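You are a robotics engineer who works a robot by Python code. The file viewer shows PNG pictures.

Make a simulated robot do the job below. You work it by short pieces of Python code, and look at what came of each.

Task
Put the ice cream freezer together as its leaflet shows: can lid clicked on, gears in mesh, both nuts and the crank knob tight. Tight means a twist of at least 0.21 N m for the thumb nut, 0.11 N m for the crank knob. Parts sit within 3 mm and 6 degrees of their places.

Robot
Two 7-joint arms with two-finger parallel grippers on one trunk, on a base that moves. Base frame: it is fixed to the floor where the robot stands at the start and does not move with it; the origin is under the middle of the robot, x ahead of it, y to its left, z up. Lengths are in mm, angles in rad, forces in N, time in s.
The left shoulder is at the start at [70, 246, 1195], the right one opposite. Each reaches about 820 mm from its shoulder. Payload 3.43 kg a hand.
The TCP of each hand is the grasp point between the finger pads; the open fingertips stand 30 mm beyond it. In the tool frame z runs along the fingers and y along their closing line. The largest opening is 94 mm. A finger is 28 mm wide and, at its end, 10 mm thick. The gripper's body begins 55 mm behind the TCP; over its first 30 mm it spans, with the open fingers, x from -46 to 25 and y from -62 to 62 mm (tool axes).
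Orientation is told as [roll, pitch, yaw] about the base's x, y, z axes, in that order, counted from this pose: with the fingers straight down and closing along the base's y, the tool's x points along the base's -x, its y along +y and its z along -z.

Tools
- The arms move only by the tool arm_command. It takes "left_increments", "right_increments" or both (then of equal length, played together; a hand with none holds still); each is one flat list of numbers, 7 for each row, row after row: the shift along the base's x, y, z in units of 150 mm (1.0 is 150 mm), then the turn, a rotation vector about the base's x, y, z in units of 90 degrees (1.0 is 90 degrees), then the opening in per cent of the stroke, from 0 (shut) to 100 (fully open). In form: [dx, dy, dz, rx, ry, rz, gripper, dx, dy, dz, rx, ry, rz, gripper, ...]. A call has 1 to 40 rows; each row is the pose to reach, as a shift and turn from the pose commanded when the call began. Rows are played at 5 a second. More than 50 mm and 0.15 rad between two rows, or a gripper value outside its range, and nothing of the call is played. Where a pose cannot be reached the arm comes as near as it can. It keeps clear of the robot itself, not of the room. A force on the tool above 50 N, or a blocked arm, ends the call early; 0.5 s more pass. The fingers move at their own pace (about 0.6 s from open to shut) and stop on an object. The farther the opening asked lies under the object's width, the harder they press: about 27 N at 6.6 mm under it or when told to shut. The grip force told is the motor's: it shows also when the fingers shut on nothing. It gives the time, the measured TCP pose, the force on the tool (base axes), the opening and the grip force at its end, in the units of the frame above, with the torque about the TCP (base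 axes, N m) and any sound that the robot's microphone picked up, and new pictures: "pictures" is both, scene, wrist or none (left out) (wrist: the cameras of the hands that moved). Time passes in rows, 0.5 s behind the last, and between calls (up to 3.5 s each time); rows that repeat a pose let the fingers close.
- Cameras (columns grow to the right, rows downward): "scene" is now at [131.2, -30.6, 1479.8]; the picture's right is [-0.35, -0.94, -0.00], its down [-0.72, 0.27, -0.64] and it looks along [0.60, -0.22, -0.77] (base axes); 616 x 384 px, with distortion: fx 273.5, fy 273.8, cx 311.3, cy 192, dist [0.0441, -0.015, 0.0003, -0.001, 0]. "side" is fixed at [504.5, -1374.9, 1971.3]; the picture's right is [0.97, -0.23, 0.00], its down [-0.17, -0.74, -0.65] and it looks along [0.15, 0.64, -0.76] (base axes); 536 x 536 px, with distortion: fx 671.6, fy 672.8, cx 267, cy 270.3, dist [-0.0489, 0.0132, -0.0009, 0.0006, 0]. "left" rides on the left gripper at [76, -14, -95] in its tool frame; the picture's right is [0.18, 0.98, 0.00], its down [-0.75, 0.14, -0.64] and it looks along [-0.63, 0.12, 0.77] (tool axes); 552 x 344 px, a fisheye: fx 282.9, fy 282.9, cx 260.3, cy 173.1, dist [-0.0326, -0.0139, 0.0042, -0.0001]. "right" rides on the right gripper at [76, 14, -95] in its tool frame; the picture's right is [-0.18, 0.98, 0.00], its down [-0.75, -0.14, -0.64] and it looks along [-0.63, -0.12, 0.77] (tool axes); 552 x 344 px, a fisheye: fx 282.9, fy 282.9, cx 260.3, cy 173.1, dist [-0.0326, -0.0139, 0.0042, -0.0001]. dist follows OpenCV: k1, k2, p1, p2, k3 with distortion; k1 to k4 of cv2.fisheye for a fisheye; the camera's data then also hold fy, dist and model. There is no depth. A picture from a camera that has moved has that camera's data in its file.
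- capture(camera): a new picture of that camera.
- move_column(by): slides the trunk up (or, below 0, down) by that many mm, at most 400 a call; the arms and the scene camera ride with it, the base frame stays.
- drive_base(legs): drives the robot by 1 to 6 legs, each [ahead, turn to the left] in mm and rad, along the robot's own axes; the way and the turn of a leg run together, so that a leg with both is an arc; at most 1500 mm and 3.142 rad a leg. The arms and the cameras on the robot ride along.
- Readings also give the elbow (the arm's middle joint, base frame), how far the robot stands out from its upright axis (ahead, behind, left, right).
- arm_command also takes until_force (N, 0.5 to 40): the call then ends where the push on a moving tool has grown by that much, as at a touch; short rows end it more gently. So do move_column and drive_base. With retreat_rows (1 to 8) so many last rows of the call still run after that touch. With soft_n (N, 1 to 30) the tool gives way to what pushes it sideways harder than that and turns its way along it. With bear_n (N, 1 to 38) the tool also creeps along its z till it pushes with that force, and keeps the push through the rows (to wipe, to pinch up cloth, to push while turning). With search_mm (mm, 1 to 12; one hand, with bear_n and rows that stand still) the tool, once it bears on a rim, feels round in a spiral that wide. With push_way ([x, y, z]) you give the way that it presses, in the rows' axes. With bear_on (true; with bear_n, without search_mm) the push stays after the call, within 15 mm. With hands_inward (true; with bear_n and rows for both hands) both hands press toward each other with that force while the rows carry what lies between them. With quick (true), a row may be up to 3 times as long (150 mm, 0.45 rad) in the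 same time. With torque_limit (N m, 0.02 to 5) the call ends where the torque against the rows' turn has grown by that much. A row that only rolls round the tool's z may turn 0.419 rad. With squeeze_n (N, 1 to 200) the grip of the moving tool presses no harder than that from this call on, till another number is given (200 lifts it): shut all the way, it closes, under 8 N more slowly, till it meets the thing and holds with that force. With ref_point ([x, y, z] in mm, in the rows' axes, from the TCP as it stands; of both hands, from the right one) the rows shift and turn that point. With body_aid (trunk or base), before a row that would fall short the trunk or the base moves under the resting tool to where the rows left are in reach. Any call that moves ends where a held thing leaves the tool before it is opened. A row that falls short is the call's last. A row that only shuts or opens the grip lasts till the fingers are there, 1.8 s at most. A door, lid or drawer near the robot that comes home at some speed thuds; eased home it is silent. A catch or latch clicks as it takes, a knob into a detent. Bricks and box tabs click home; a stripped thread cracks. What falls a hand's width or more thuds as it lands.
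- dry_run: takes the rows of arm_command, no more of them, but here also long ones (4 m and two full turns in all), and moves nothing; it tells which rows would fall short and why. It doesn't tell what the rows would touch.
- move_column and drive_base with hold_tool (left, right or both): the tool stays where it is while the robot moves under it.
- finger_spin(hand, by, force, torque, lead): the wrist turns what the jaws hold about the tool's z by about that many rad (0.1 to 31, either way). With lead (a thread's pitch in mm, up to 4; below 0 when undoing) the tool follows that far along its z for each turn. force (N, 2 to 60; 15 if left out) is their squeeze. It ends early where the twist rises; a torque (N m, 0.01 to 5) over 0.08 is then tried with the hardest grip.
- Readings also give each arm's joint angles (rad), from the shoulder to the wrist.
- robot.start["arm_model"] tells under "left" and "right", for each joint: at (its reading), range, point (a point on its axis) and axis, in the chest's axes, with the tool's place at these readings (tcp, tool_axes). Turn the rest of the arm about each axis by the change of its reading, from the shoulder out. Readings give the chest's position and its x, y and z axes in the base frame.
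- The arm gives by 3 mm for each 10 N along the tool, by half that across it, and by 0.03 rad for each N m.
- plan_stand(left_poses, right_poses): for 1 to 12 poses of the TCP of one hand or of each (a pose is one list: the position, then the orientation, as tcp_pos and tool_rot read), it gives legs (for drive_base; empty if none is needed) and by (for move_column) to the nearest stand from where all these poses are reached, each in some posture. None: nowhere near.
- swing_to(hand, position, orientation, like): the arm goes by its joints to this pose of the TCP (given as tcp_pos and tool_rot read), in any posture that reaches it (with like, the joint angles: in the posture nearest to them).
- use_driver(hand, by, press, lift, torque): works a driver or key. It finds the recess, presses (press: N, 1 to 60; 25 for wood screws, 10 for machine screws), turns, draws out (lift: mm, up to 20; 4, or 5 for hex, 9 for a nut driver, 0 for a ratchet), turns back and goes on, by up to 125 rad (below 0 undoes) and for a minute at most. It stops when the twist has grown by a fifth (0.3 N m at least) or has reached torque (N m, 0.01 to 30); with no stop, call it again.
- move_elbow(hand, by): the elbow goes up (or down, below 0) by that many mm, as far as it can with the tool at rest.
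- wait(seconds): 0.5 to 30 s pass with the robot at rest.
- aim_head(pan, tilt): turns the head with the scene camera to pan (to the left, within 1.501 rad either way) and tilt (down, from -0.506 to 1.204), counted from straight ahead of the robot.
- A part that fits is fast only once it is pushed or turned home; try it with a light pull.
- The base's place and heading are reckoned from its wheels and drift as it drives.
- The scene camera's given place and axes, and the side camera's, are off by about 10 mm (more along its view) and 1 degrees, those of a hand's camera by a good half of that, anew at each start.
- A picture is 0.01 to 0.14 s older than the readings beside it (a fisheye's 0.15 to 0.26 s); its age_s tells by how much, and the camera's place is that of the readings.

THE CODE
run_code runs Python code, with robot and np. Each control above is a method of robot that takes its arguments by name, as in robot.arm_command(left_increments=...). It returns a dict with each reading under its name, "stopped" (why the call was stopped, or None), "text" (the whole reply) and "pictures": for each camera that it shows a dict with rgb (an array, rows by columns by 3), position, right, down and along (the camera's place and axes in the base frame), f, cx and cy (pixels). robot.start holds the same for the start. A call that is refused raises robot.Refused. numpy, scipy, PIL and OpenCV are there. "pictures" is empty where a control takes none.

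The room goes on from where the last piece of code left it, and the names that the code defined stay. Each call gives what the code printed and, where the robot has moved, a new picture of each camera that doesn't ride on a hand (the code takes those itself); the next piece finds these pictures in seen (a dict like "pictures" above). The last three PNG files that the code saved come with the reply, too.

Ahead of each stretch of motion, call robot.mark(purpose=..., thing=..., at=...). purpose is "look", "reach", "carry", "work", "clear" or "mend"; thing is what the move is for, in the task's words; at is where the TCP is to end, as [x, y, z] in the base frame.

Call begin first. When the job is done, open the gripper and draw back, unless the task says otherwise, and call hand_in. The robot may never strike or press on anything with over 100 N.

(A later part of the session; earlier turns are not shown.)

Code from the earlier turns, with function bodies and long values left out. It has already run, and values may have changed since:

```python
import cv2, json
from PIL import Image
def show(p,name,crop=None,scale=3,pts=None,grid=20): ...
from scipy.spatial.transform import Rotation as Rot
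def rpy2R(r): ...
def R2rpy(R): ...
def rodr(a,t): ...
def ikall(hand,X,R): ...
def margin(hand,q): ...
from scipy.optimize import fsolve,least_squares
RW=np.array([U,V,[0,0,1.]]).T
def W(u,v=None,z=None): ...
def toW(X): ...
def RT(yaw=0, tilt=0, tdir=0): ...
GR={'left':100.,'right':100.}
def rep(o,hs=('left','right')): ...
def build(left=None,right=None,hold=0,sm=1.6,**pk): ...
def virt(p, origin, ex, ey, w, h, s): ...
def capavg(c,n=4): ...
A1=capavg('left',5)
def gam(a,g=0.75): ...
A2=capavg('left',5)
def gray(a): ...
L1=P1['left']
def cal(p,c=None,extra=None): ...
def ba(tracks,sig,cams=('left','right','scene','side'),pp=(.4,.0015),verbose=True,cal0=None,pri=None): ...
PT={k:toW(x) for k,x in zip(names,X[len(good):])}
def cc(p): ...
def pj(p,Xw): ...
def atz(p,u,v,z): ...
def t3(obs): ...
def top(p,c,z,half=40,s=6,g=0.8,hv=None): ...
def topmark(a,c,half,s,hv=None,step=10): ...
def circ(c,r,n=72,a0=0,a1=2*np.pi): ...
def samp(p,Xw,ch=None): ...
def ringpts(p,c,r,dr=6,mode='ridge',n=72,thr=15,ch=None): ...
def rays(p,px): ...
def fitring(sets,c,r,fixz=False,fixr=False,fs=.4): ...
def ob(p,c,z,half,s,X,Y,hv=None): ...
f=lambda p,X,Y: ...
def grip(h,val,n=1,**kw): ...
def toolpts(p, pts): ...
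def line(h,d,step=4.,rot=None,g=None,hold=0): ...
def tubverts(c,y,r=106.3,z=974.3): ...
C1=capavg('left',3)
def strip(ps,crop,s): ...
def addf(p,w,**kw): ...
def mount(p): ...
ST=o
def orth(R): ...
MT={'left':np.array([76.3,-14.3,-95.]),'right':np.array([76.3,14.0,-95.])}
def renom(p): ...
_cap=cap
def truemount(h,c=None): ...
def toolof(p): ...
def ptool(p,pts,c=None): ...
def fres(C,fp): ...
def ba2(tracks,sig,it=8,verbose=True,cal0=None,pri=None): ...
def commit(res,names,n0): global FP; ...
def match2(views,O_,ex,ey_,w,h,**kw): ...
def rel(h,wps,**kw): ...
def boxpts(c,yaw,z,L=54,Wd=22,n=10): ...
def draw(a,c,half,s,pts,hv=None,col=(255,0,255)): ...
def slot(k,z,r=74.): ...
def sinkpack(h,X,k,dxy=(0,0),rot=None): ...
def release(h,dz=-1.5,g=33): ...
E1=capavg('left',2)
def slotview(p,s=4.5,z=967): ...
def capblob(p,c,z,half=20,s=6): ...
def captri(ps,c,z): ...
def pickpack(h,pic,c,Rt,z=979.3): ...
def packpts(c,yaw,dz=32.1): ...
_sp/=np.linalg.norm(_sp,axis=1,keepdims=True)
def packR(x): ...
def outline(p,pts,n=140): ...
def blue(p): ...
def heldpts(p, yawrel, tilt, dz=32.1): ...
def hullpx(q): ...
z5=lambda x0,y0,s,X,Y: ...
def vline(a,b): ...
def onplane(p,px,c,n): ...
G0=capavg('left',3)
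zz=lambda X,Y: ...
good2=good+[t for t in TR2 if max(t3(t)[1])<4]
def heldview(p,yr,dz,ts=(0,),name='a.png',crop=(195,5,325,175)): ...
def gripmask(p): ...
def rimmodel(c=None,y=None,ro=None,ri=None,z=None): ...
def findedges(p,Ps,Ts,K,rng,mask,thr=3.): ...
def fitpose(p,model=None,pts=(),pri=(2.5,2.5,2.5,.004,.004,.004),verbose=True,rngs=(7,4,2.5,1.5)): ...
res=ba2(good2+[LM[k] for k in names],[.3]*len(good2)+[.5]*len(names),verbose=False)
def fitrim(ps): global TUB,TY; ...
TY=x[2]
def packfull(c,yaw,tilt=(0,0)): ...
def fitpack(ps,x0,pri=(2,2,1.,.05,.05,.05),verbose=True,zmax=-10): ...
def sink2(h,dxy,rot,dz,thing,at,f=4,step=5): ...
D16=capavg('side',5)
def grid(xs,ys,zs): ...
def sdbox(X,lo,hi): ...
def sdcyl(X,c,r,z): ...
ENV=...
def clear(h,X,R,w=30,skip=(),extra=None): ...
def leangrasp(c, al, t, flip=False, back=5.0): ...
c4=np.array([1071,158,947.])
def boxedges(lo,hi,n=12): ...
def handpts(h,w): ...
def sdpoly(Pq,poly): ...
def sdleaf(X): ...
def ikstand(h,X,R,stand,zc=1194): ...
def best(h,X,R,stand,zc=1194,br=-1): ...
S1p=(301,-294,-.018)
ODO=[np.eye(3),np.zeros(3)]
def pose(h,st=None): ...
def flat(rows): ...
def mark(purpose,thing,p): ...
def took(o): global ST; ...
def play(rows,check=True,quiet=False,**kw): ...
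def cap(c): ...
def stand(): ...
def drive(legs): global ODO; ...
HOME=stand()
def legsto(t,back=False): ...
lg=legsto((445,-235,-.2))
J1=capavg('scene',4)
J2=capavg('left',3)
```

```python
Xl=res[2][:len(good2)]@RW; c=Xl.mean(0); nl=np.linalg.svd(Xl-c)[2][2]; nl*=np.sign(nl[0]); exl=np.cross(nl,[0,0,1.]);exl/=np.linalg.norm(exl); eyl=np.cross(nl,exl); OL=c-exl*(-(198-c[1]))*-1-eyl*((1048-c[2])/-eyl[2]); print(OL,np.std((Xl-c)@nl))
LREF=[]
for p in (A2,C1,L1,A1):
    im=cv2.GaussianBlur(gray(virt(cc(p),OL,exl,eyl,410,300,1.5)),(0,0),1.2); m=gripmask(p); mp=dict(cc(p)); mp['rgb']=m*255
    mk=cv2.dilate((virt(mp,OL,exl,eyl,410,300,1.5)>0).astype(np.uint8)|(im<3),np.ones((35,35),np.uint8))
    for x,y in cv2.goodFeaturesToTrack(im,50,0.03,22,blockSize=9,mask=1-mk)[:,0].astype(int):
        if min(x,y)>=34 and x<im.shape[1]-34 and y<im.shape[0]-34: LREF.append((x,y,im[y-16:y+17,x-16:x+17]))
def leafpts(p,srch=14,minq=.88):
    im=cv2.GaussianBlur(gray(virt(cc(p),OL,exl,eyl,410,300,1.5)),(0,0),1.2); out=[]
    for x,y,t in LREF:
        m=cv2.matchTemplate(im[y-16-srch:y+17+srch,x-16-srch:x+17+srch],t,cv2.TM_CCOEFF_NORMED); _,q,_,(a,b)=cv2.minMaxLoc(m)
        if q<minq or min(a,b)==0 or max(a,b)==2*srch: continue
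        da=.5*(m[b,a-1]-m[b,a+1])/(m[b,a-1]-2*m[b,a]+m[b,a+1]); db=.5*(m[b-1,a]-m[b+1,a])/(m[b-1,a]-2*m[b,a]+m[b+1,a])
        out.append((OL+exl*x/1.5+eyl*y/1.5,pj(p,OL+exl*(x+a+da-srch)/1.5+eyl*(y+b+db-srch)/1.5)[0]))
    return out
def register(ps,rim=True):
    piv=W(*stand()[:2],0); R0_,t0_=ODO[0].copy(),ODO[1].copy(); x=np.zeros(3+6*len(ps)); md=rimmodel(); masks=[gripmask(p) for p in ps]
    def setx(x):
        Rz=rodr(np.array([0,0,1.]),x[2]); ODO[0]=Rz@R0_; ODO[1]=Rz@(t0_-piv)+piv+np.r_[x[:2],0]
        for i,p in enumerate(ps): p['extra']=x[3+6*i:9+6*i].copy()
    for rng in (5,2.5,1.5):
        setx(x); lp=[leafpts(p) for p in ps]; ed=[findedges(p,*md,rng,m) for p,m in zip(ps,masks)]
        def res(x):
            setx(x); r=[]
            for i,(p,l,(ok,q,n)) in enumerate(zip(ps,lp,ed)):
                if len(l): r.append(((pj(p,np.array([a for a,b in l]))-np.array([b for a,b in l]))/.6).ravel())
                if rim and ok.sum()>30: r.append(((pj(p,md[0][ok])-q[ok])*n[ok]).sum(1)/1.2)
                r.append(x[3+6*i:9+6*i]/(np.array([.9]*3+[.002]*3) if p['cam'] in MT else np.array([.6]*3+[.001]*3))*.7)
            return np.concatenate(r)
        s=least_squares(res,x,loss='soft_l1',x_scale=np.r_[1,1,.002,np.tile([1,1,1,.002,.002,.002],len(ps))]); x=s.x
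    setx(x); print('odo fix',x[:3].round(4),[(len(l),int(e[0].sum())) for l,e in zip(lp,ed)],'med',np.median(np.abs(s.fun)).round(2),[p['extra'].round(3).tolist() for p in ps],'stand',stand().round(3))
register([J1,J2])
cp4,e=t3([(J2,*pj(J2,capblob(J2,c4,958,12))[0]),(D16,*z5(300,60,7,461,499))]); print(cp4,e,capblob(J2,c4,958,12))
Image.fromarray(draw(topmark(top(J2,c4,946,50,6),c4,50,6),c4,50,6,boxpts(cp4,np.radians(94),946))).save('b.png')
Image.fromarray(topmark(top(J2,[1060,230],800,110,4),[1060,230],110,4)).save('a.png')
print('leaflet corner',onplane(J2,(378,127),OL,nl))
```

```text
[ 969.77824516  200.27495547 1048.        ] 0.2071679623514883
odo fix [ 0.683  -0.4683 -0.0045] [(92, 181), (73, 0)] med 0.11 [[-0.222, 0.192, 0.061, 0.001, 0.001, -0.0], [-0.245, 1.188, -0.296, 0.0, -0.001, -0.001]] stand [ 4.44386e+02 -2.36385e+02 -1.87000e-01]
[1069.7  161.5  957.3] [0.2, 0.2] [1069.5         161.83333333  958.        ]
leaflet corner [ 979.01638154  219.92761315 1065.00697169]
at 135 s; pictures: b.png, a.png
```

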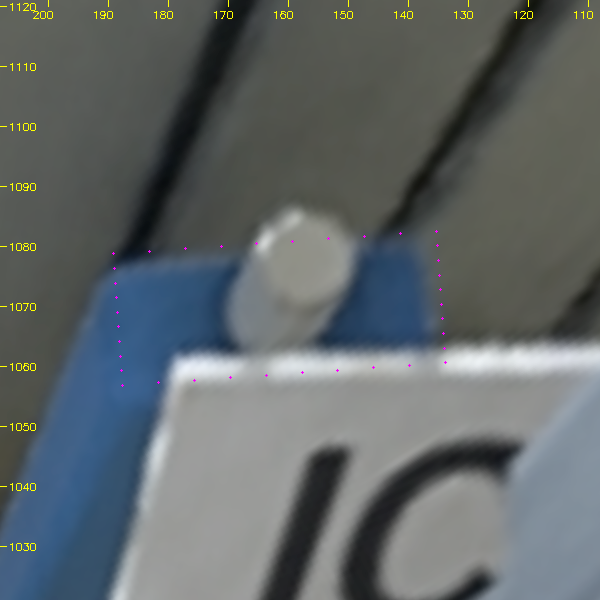

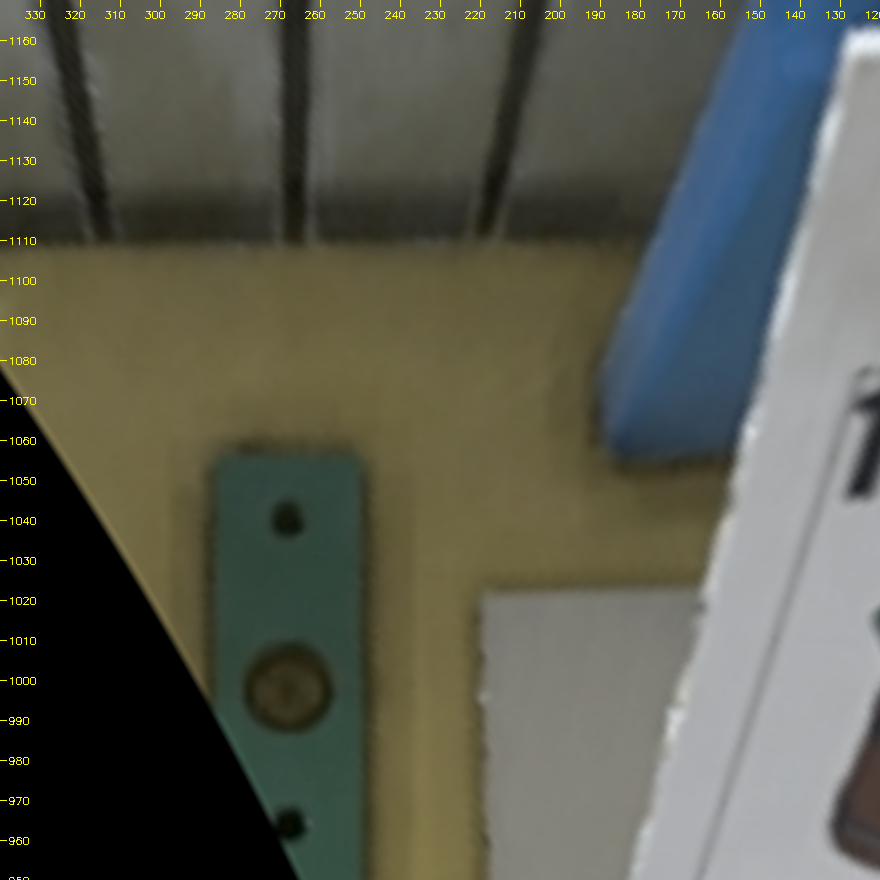

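```python
ENV['wall']=lambda X:sdbox(X,[1121,-540,0],[1300,3000,1200])
def sdleaf(X):
    Pq=np.c_[X[:,0]+.027*(X[:,1]-215),X[:,2]]; out=[]
    for poly,hv in (([[827,802],[979,1066],[984,1063],[832,800]],213),([[829,800],[955,1015],[1016,800]],135),([[829,800],[829,804],[1025,804],[1025,800]],213)):
        d=np.c_[sdpoly(Pq,poly),np.abs(X[:,1]-7)-hv]; out.append(np.linalg.norm(np.maximum(d,0),axis=1)+np.minimum(d.max(1),0))
    return np.min(out,0)
ENV['leaflet']=sdleaf
def rowclear(h,rows,held=None,skip=(),show_=True):
    p,R=pose(h); out=[]; r=np.vstack([np.r_[np.zeros(6),GR[h]],rows[h]])
    for a,b in zip(r,r[1:]):
        for s in (.5,1):
            x=a+(b-a)*s; out.append(clear(h,p+x[:3],Rot.from_rotvec(x[3:6]).as_matrix()@R,max(x[6]*.942,15),skip,held))
    i=int(np.argmin([o[0] for o in out]))
    if show_: print('clear',[round(o[0]) for o in out[1::2]],'worst',out[i],'row',i//2)
    return out[i][0]
c4=np.r_[cp4[:2],946.5]
for al in (104,106,108,110): print(al,clear('left',*leangrasp(c4,np.radians(al),np.radians(45)),34))
AL4=np.radians(107); g4,R4=leangrasp(c4,AL4,np.radians(45)); pre=g4-R4[:,2]*45+[-4,15,0]; print(g4,pre,clear('left',pre,R4,34))
rows=build(left=[([940,275,1090],RT(AL4-np.pi,np.radians(25),AL4-np.pi),36),([1010,275,1020],R4,36,30),(pre,R4,36,25)])
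m=rowclear('left',rows); play(rows,check='only')
```

```text
104 (12.1, 'body', 'wall')
106 (13.6, 'body', 'wall')
108 (15.2, 'body', 'wall')
110 (14.6, 'body', 'leaflet')
[1066.39219176  172.31935325  978.61269837] [1053.08898108  217.74878425 1010.43250353] (9.2, 'cam', 'rack')
clear [38, 28, 23, 32, 28, 19, 11, -4, -4, 4, 9] worst (-5.6, 'cam', 'rack') row 8
11 every row is in reach
at 135 s; pictures: scene, side
```

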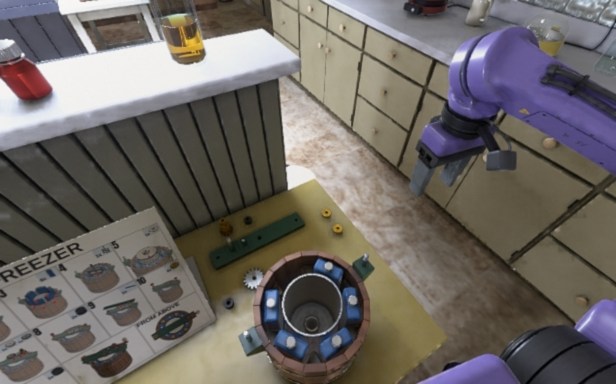

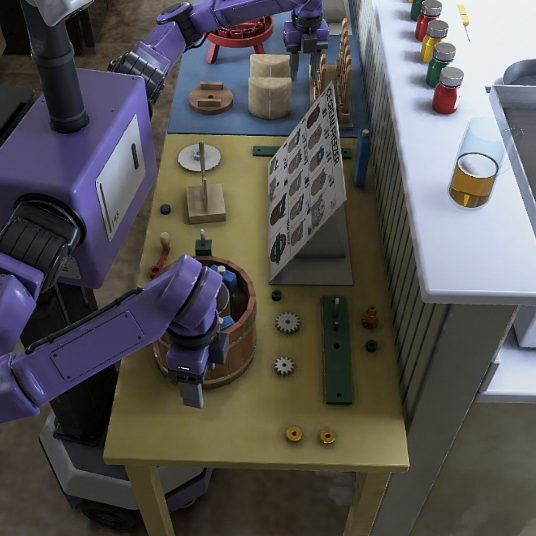

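```python
show(dict(rgb=gam(G0['rgb'])),'a.png',(430,0,552,140),6,grid=10)
show(dict(rgb=gam(D16['rgb'])),'b.png',(300,5,370,135),7,grid=10)
show(dict(rgb=gam(E1['rgb'])),'c.png',(340,170,500,310),6,grid=10)
```

```text
at 135 s; pictures: a.png, b.png, c.png
```

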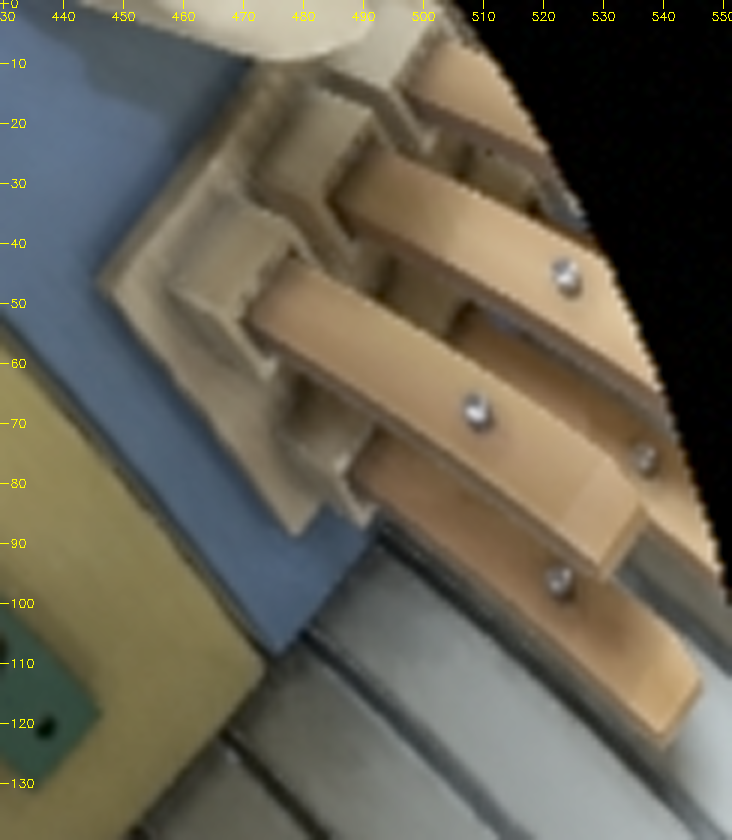

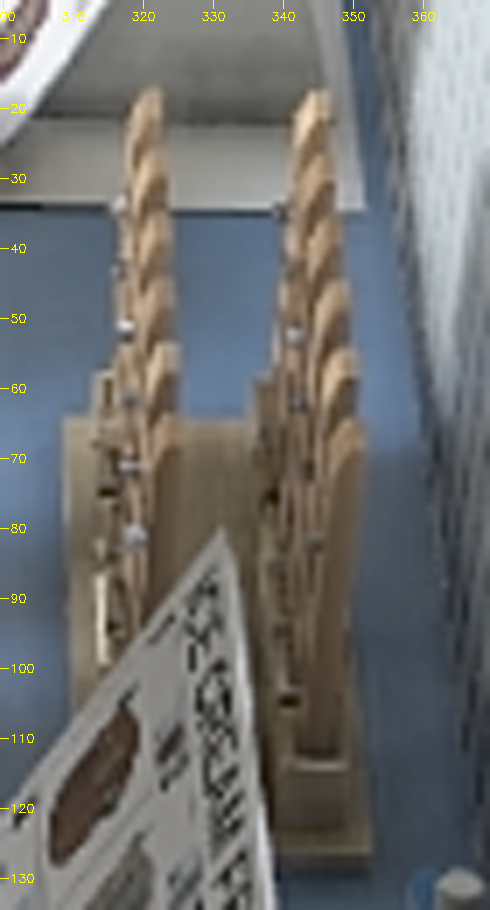

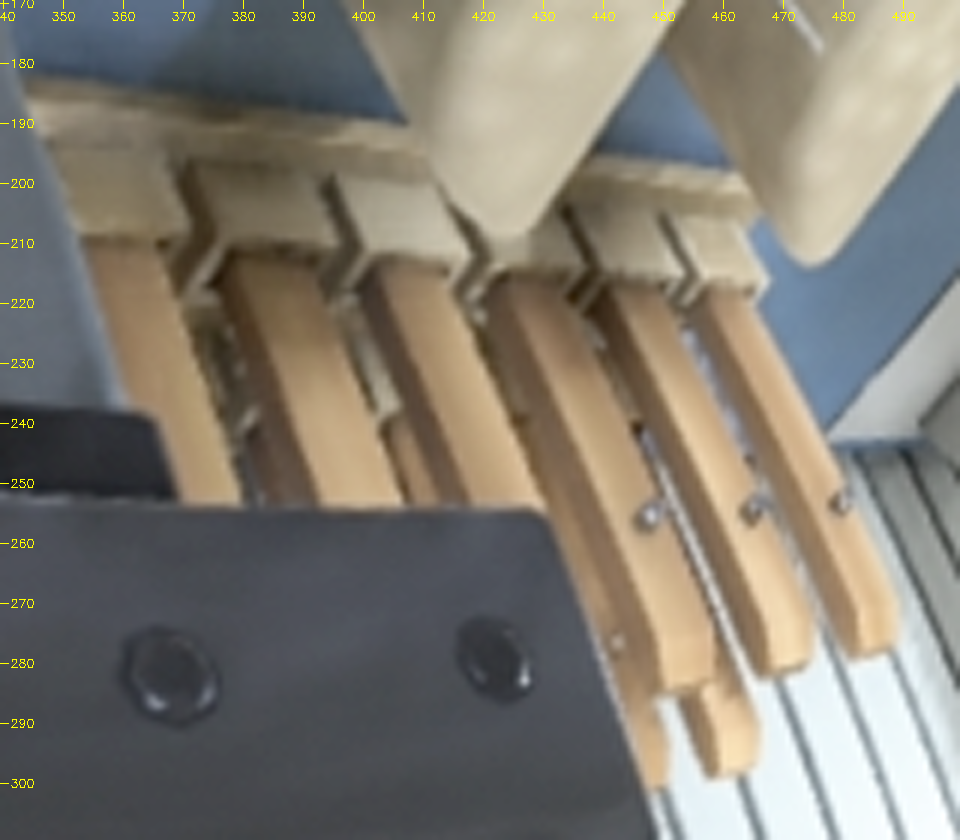

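```python
print(t3([(G0,*z5(430,0,6,604,580)),(D16,*z5(300,5,7,172,445))]),t3([(G0,*z5(430,0,6,660,750)),(D16,*z5(300,5,7,358,447))]),t3([(G0,*z5(430,0,6,476,412)),(D16,*z5(300,5,7,135,535))]))
print(t3([(E1,*z5(340,170,6,880,652)),(D16,*z5(300,5,7,153,95))]))
```

```text
(array([974. , 401.3, 980.8]), [1.3, 1.3]) (array([1044.5,  400.9,  981. ]), [0.2, 0.2]) (array([962.7, 413.5, 930.9]), [0.4, 0.4])
(array([973.7, 668.2, 979.6]), [0.2, 0.2])
at 135 s; pictures: none, as the robot has not moved
```

```python
ENV['rack']=lambda X:sdbox(X,[940,392,0],[1070,700,987])
rows=build(left=[([940,275,1090],RT(AL4-np.pi,np.radians(25),AL4-np.pi),36),([1012,268,1030],R4,36,30),(pre,R4,36,22)])
m=rowclear('left',rows); assert m>9
mark('reach','ice pack',g4)
play(rows)
K1=capavg('left',3); D18=capavg('side',3); X,R=toolof(K1); print(X,R2rpy(R),R2rpy(R4))
pts=np.vstack([circ(np.r_[c4[:2],958],7.8,16),boxpts(c4,np.radians(94.5),946.5)])
show(dict(rgb=gam(K1['rgb'])),'a.png',scale=2.4,pts=pj(K1,pts))
show(dict(rgb=gam(D18['rgb'])),'b.png',(280,0,420,190),5,pts=pj(D18,X+boxedges([-25,-48,-103],[25,48,-55])@R.T))
```

```text
clear [39, 30, 22, 30, 33, 18, 18, 29, 29, 23, 17, 18] worst (14.6, 'finger', 'leaflet') row 6
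t=138 stopped=None
 left p=[1054.   214.7 1011.7] rpy=[ 1.000e-03 -7.830e-01 -1.275e+00] F=[-0.1 -1.2  0.2] T=[0.01 0.01 0.  ] w=34.1 gf=0.1 q=[ 2.18  1.27  0.52  1.    0.12 -1.58 -1.27]
 left joints allow a turn about the tool's z of: [1.745, -4.538]
[1053.4450299   214.59819867 1011.39877017] [ 6.21580422e-04 -7.83447753e-01 -1.27388267e+00] [ 0.         -0.78539816 -1.27409035]
at 138 s; pictures: scene, side, a.png, b.png
```

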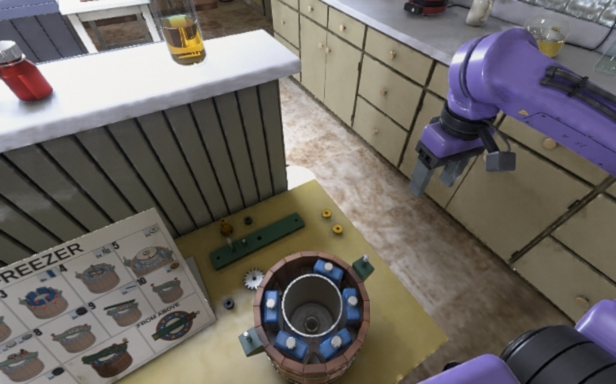

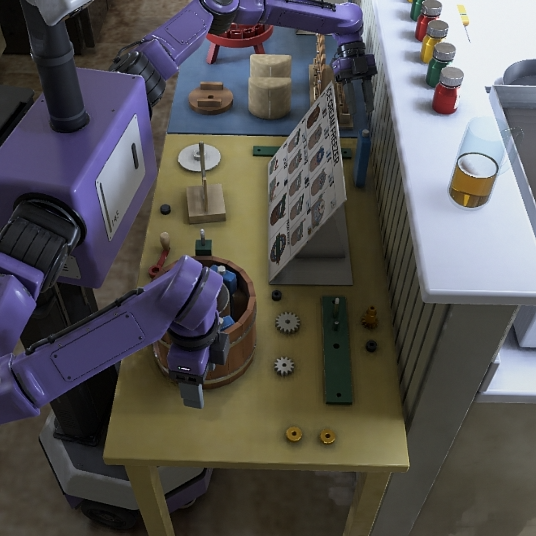

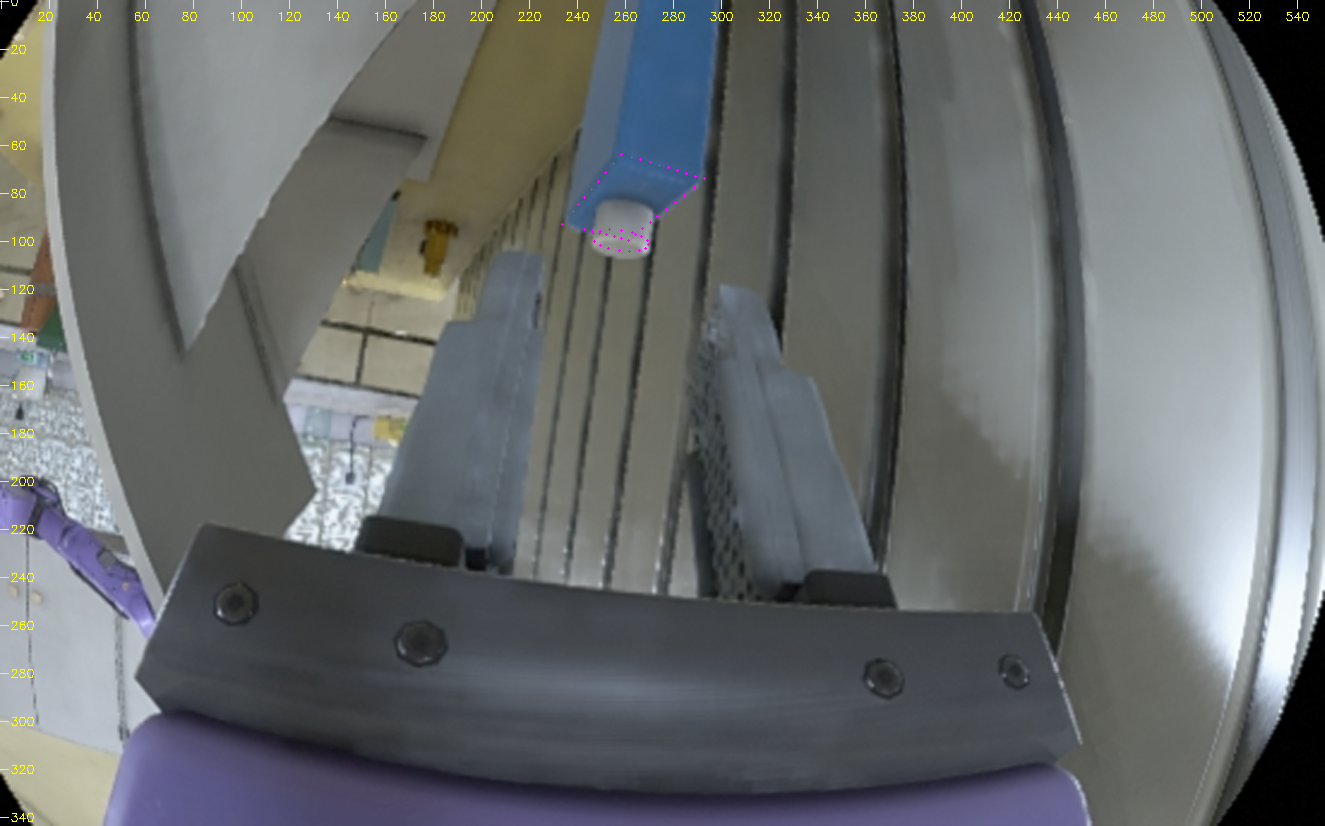

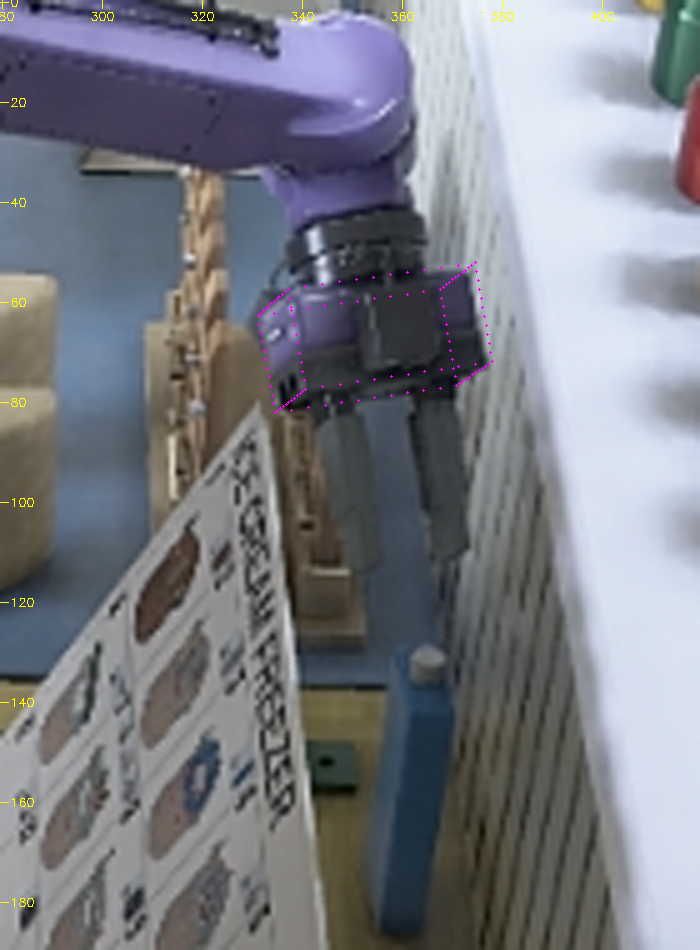

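```python
ims=[]
for dz in (0,1.5):
    pts=np.vstack([circ(np.r_[c4[:2]+[.3,0],958.3+dz],7.8,24),circ(np.r_[c4[:2]+[.3,0],946.5+dz],7.8,24),boxpts(c4+[.3,0,0],np.radians(94.5),945.5+dz)])
    show(dict(rgb=gam(K1['rgb'])),'a.png',(225,55,300,120),9,pts=pj(K1,pts),grid=10); ims.append(np.array(Image.open('a.png')))
Image.fromarray(np.hstack(ims)).save('a.png')
```

```text
at 138 s; pictures: a.png
```

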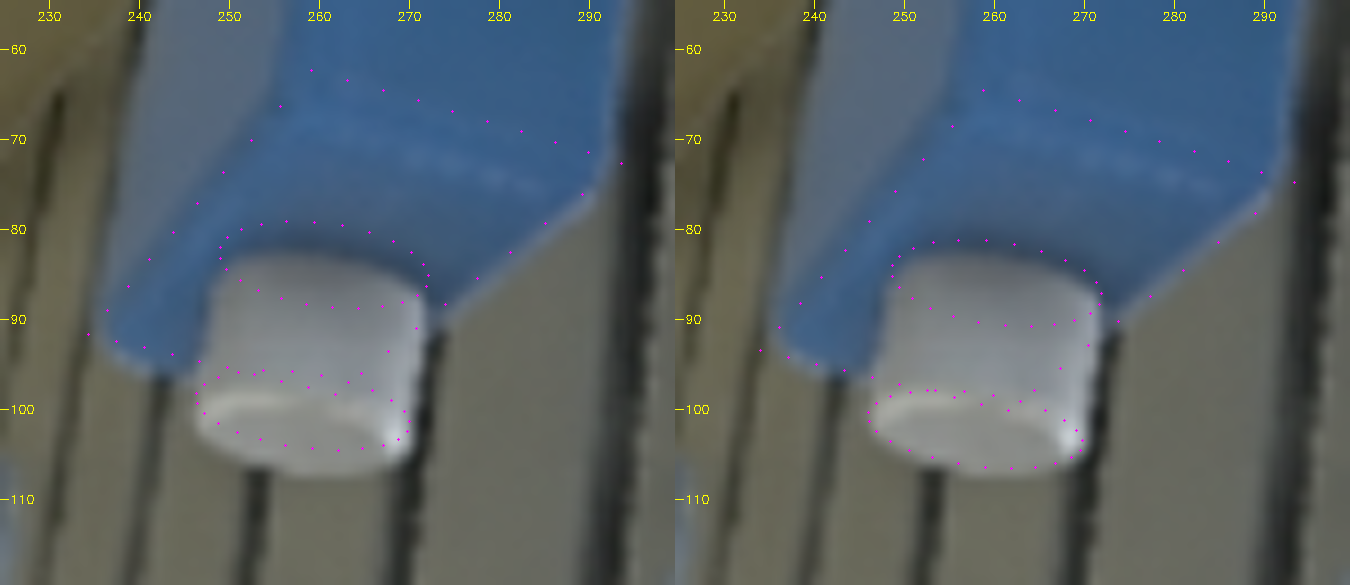

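```python
d=g4+[.3,0,2.4]-X
rows=rel('left',[(d+[0,0,9]-R4[:,2]*6,R4,34,18),(d,R4,34,10)]); assert rowclear('left',rows)>9
play(rows)
K2=capavg('left',3); X2,R2=toolof(K2)
ct=X2+R2@(R4.T@(c4-g4))
pts=np.vstack([circ(ct+[0,0,11.8],7.8,24),circ(ct,7.8,24)])
show(dict(rgb=gam(K2['rgb'])),'a.png',(190,60,340,180),7,pts=pj(K2,pts),grid=10)
```

```text
clear [18, 18, 17, 15, 14, 14] worst (13.5, 'body', 'wall') row 5
t=139 stopped=None
 left p=[1064.3  174.7  980.9] rpy=[-0.002 -0.784 -1.275] F=[-0.1  0.1 -0.1] T=[-0.02 -0.03  0.  ] w=32.4 gf=0.1 q=[ 2.1   1.23  0.52  1.09  0.11 -1.41 -1.33]
 left joints allow a turn about the tool's z of: [1.745, -4.712]
at 139 s; pictures: scene, side, a.png
```

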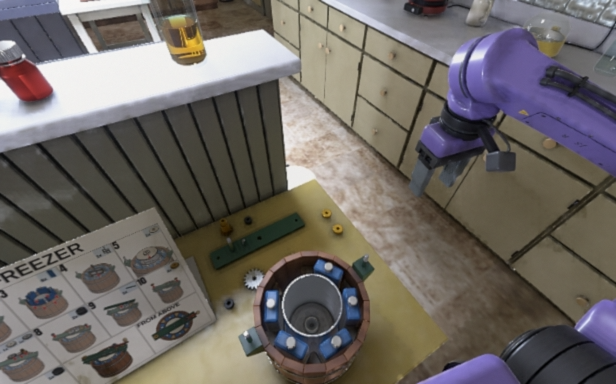

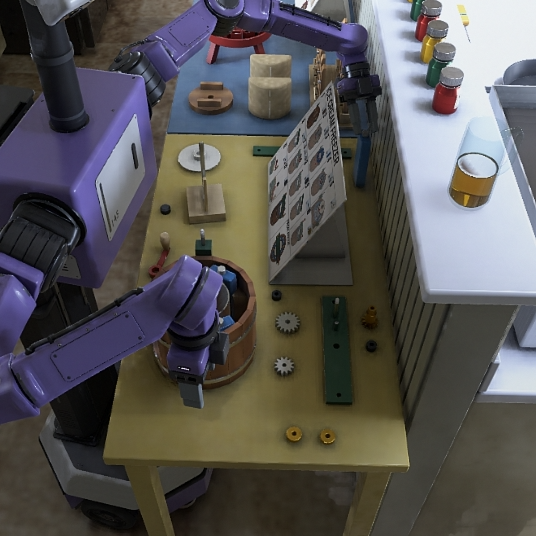

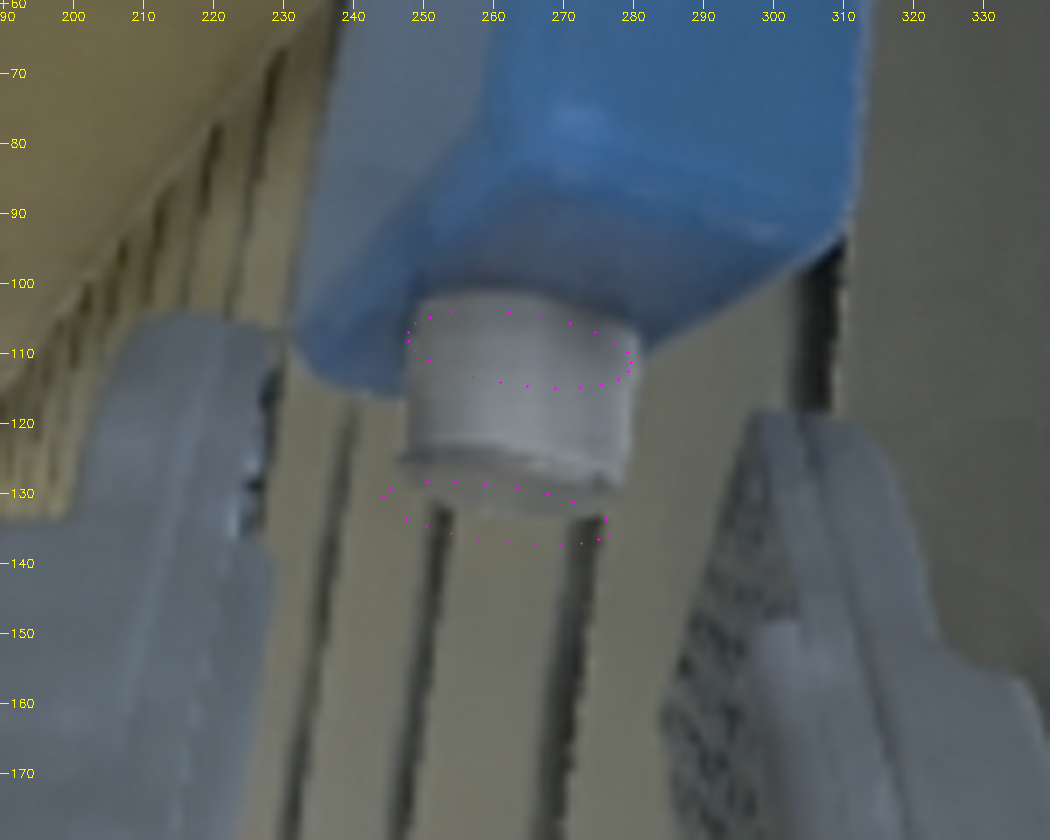

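```python
r=np.array([[.7,-.5,-1.4,0,0,0,34],[.7,-.5,-1.4,0,0,0,26]]); play({'left':r},check=False,quiet=True)
grip('left',0); assert 12<ST['left_gripper_width']<19
K3=cap('left')
held4=(packfull(c4,np.radians(94.5))[::12]-g4)@R4
held4=np.vstack([held4,(c4+boxedges([-11,-27,-147],[11,27,0],8)@rodr(np.array([0,0,1.]),np.radians(4.5)).T-g4)@R4])
def Rlean(al): return RT(np.radians(al)-np.pi,np.radians(45),np.radians(al)-np.pi)
p,R=pose('left')
rows=build(left=[(p+[-2,2,20],None,0,15),([1048,215,1030],Rlean(110),0,22),([1020,285,1045],Rlean(116),0,28),([900,295,1075],Rlean(116),0,32),([840,285,1190],Rlean(105),0,36)],sm=1.3)
m=rowclear('left',rows,held4,skip=[('held','table')]); play(rows,check='only')
show(dict(rgb=gam(K3['rgb'])),'a.png',(190,30,340,180),6,grid=10)
```

```text
t=140 stopped=None
 left p=[1064.4  174.   979.4] rpy=[ 0.    -0.784 -1.275] F=[-0.  -0.7 -0.4] T=[-0.02  0.01  0.  ] w=15.1 gf=27.2 q=[ 2.09  1.22  0.52  1.08  0.12 -1.41 -1.34]
 left joints allow a turn about the tool's z of: [1.745, -4.712] | left_mean force: [-0.11, -0.08, -0.05] | right_mean force: [0.13, -0.03, 0.16]
clear [15, 14, 12, 11, 24, 36, 45, 42, 32, 32, 35, 35, 37, 51, 74, 84] worst (11.3, 'body', 'leaflet') row 3
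16 every row is in reach
at 141 s; pictures: scene, side, a.png
```

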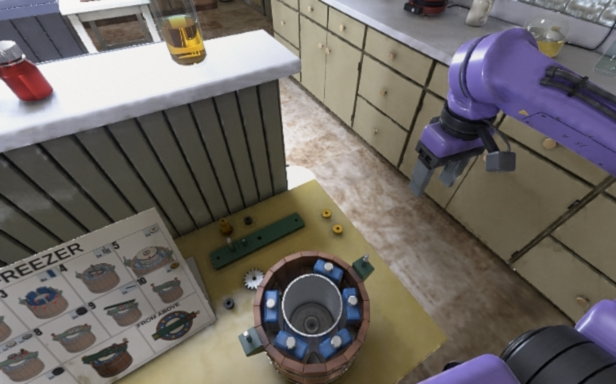

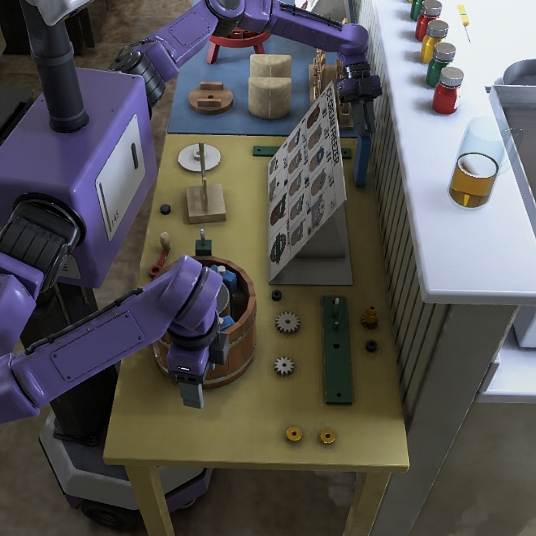

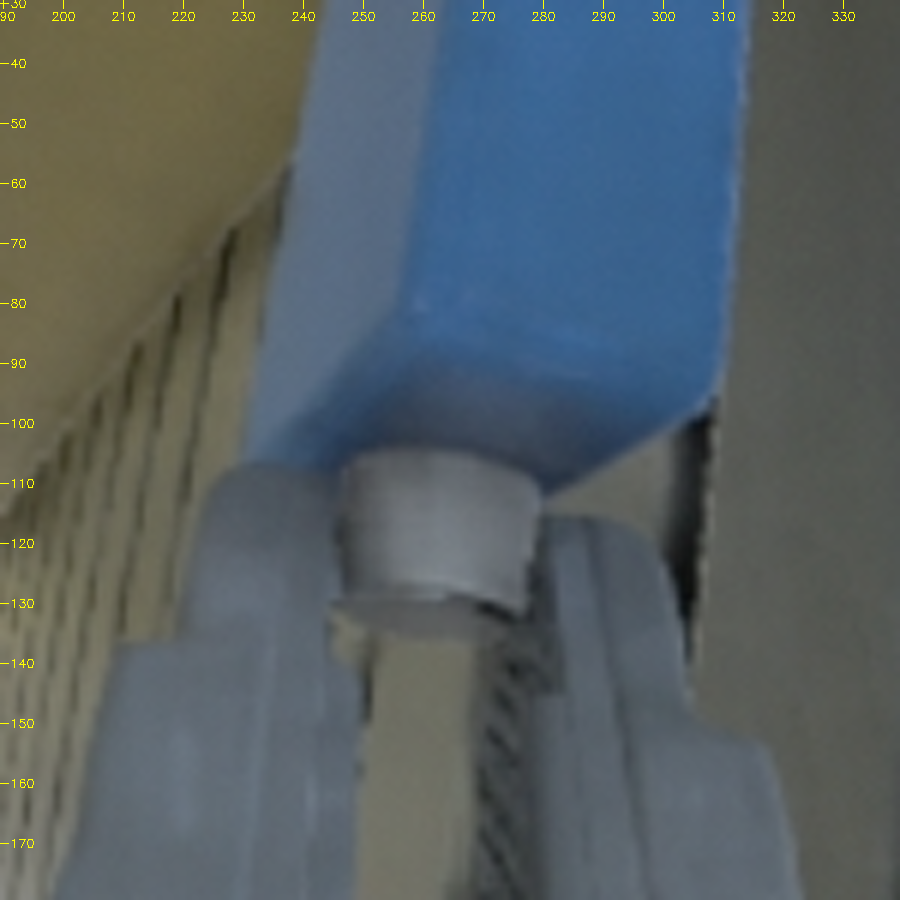

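```python
ALs=107-94.5+90+np.degrees(TY); gs,Rs=leangrasp(slot(0,967.5),np.radians(ALs),np.radians(45)); print(gs,clear('left',gs,Rs,22,skip=[('finger','tub')]))
print(best('left',gs,Rs,stand()),best('left',gs+[0,0,170],Rs,stand()),best('left',gs+[0,100,230],Rs,stand()),best('left',[830,100,1230],Rs,stand()))
wp=[(p+[-1,3,18],None,0,15),([1052,222,1026],Rlean(110),0,22),([1020,285,1045],Rlean(116),0,28),([900,295,1085],Rlean(116),0,32),([850,240,1200],Rlean(108),0,34),([815,-250,1215],Rs,0,36),(gs+[10,10,190],Rs,0,30),(gs+[0,0,170],Rs,0,18)]
rows=build(left=wp,sm=1.3,hold=1)
m=rowclear('left',rows,held4,skip=[('held','table')]); play(rows,check='only')
```

```text
[ 785.37221474 -368.3754881   999.61269837] (8.7, 'cam', 'ears')
(0.19, array([ 1.55,  0.6 ,  1.39,  2.32, -2.03, -0.97,  1.11]), array([ 837.,   83., 1182.]), 15) (0.24, array([ 1.53,  0.53,  1.98,  2.27, -1.38, -1.47,  1.06]), array([ 842.,   66., 1194.]), 21) (0.13, array([-1.  ,  2.14, -1.47,  2.39, -0.88, -1.16,  0.69]), array([ 750.,  190., 1293.]), 24) (0.46, array([ 1.84,  1.99,  1.91,  2.05, -0.05, -2.02, -0.14]), array([ 522.,  281., 1179.]), 18)
clear [15, 15, 15, 17, 29, 41, 48, 36, 31, 33, 34, 26, 23, 44, 68, 78, 81, 85, 89, 92, 96, 100, 104, 107, 111, 115, 104, 85, 70, 59, 52, 46, 38, 25, 20, 20] worst (15.2, 'body', 'leaflet') row 0
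36 every row is in reach
at 141 s; pictures: scene, side
```

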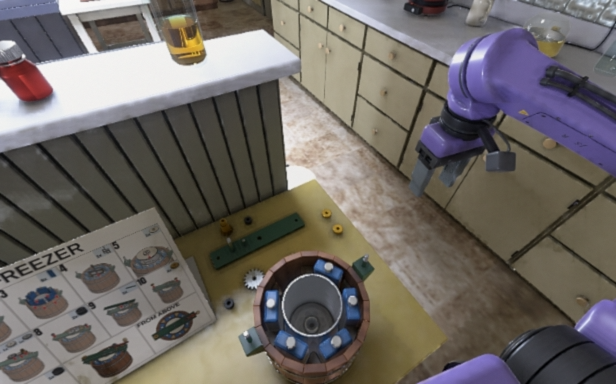

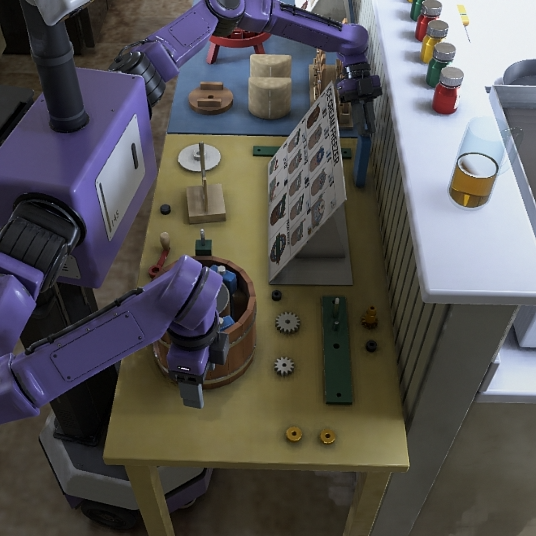

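```python
mark('carry','ice pack',gs)
play(rows); print(toW(ODO[0]@np.array(ST['left_elbow'])+ODO[1]))
K4=capavg('left',3); S17=capavg('scene',4); D19=capavg('side',4); fitpose(S17,pri=(.7,.7,.7,.001,.001,.001))
X,R=toolof(K4); ct=X+R@(R4.T@(c4-g4))-[0,0,.5]; print(ct,slot(0,0))
x0=np.r_[ct,TY+np.pi/2,0,0]; pts=packfull(ct,TY+np.pi/2)
def panel(items,name='a.png'):
    ims=[]
    for p,crop,s,q in items:
        show(dict(rgb=gam(p['rgb'],.65)),name,crop,s,pts=q,grid=10); ims.append(np.array(Image.open(name)))
    H=max(i.shape[0] for i in ims); Image.fromarray(np.hstack([np.pad(i,((0,H-i.shape[0]),(0,4),(0,0))) for i in ims])).save(name)
def around(q,m=14): return (max(int(q[:,0].min())-m,0),max(int(q[:,1].min())-m,0),int(q[:,0].max())+m,int(q[:,1].max())+m)
panel([(p,around(pj(p,pts),22),7,hullpx(pj(p,pts))) for p in (S17,D19)])
show(K4,'b.png',scale=2,pts=hullpx(pj(K4,pts)))
```

```text
t=148 stopped=None
 left p=[ 788.  -368.2 1170.2] rpy=[ 0.006 -0.79  -1.32 ] F=[-0.2  0.9 -2.3] T=[0.02 0.01 0.01] w=15.1 gf=27.1 q=[ 2.44  0.56  1.21  2.27 -1.18 -0.65  0.79]
 left joints allow a turn about the tool's z of: [4.014, -3.491]
[ 757.2264282   86.385388  1383.8      ]
scene 69 n 158 med 0.12 extra [-0.5  0.7  0.2] [ 0.0003  0.0002 -0.001 ] 
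[ 790.26510727 -379.74105211 1137.68505637] [ 788.17363465 -379.33687699    0.        ]
at 148 s; pictures: scene, side, a.png, b.png
```

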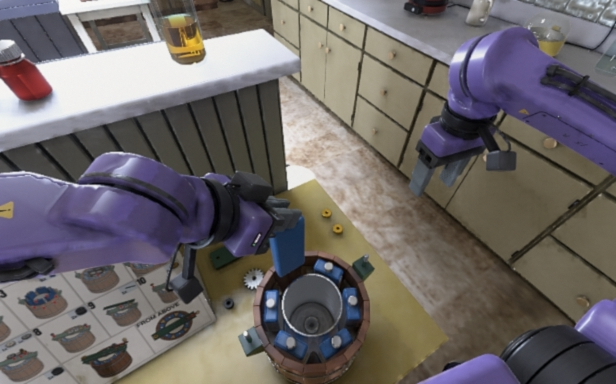

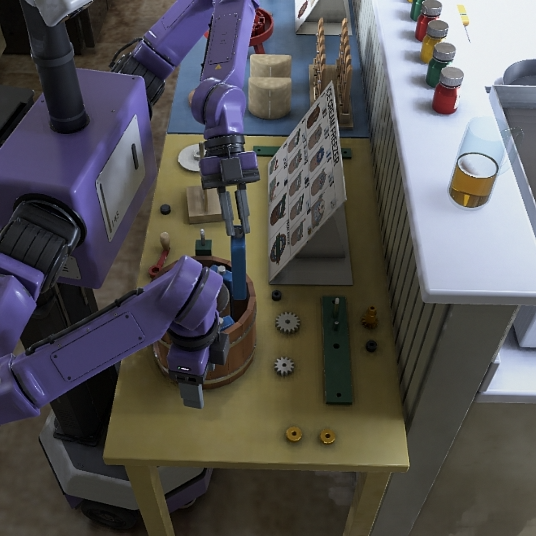

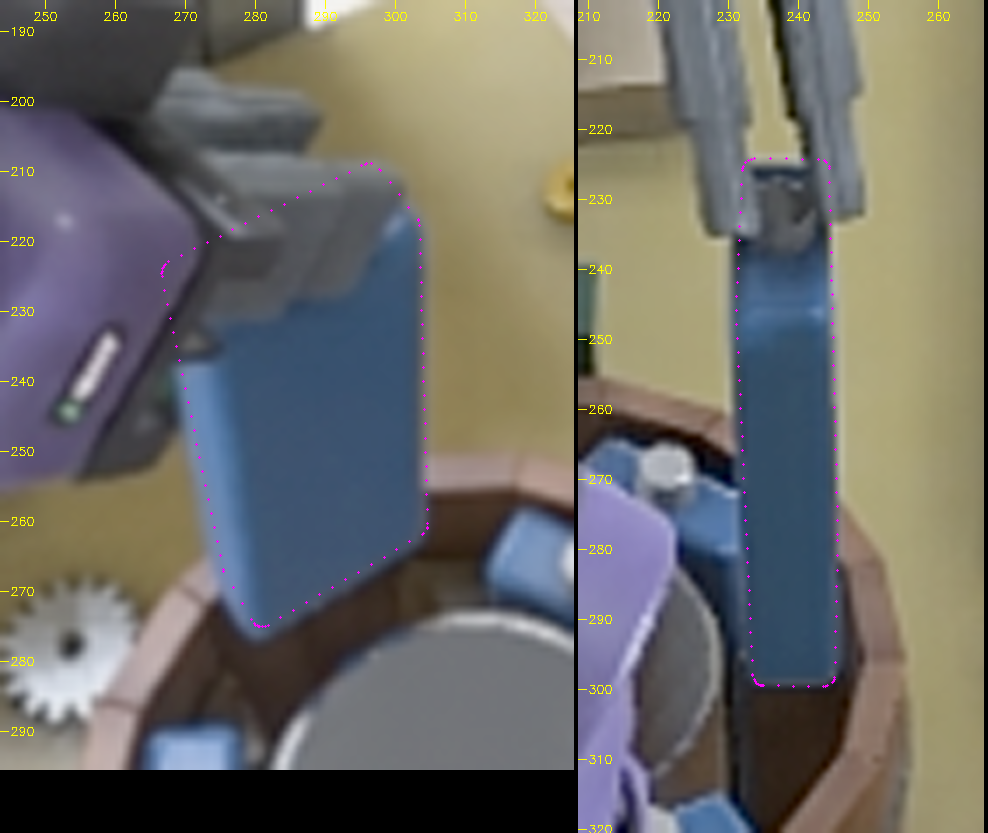

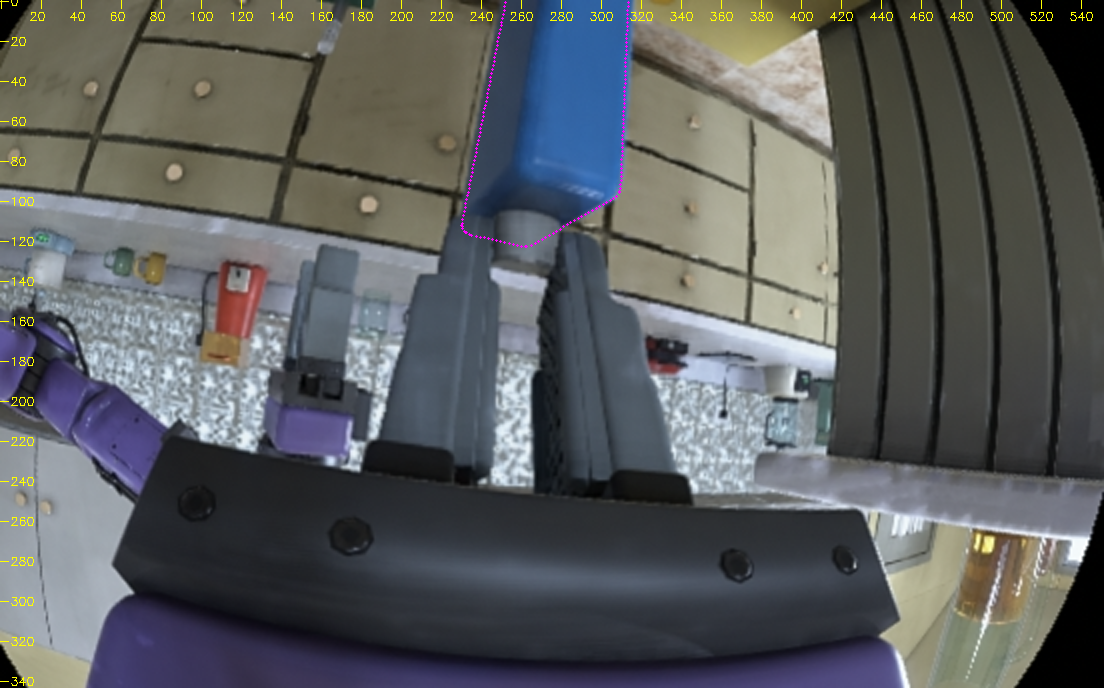

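```python
sink2('left',(-1.2,0),np.array([-.001,0,0]),-176,'ice pack',gs)
K5=capavg('left',3); S18=capavg('scene',4); D20=capavg('side',4)
X,R=toolof(K5); print(X)
pts=boxpts(slot(0,0),TY+np.pi/2,967)
panel([(S18,(240,220,380,340),5,pj(S18,pts)),(D20,(180,220,280,340),5,pj(D20,pts))])
show(K5,'b.png',scale=2,pts=pj(K5,np.vstack([pts,rimmodel()[0]])))
```

```text
t=156 stopped=stopped in row 36 (left hand): the force on the tool changed by as much as was asked; the commanded pose now lies on the row's line, as far along as the tool got
 left p=[ 787.2 -369.1 1000.2] rpy=[ 0.004 -0.788 -1.322] F=[-0.5  0.9 -1.9] T=[0.06 0.05 0.01] w=15.1 gf=27.0 q=[ 2.01  0.46  1.03  2.32 -2.2  -0.65  1.41]
 left joints allow a turn about the tool's z of: [5.236, -1.92] | stopped in row 36 (left hand): the force on the tool changed by as much as was asked; the commanded pose now lies on the row's line, as far along as the tool got
[ 786.87214933 -369.7100975   999.77038768]
at 156 s; pictures: scene, side, a.png, b.png
```

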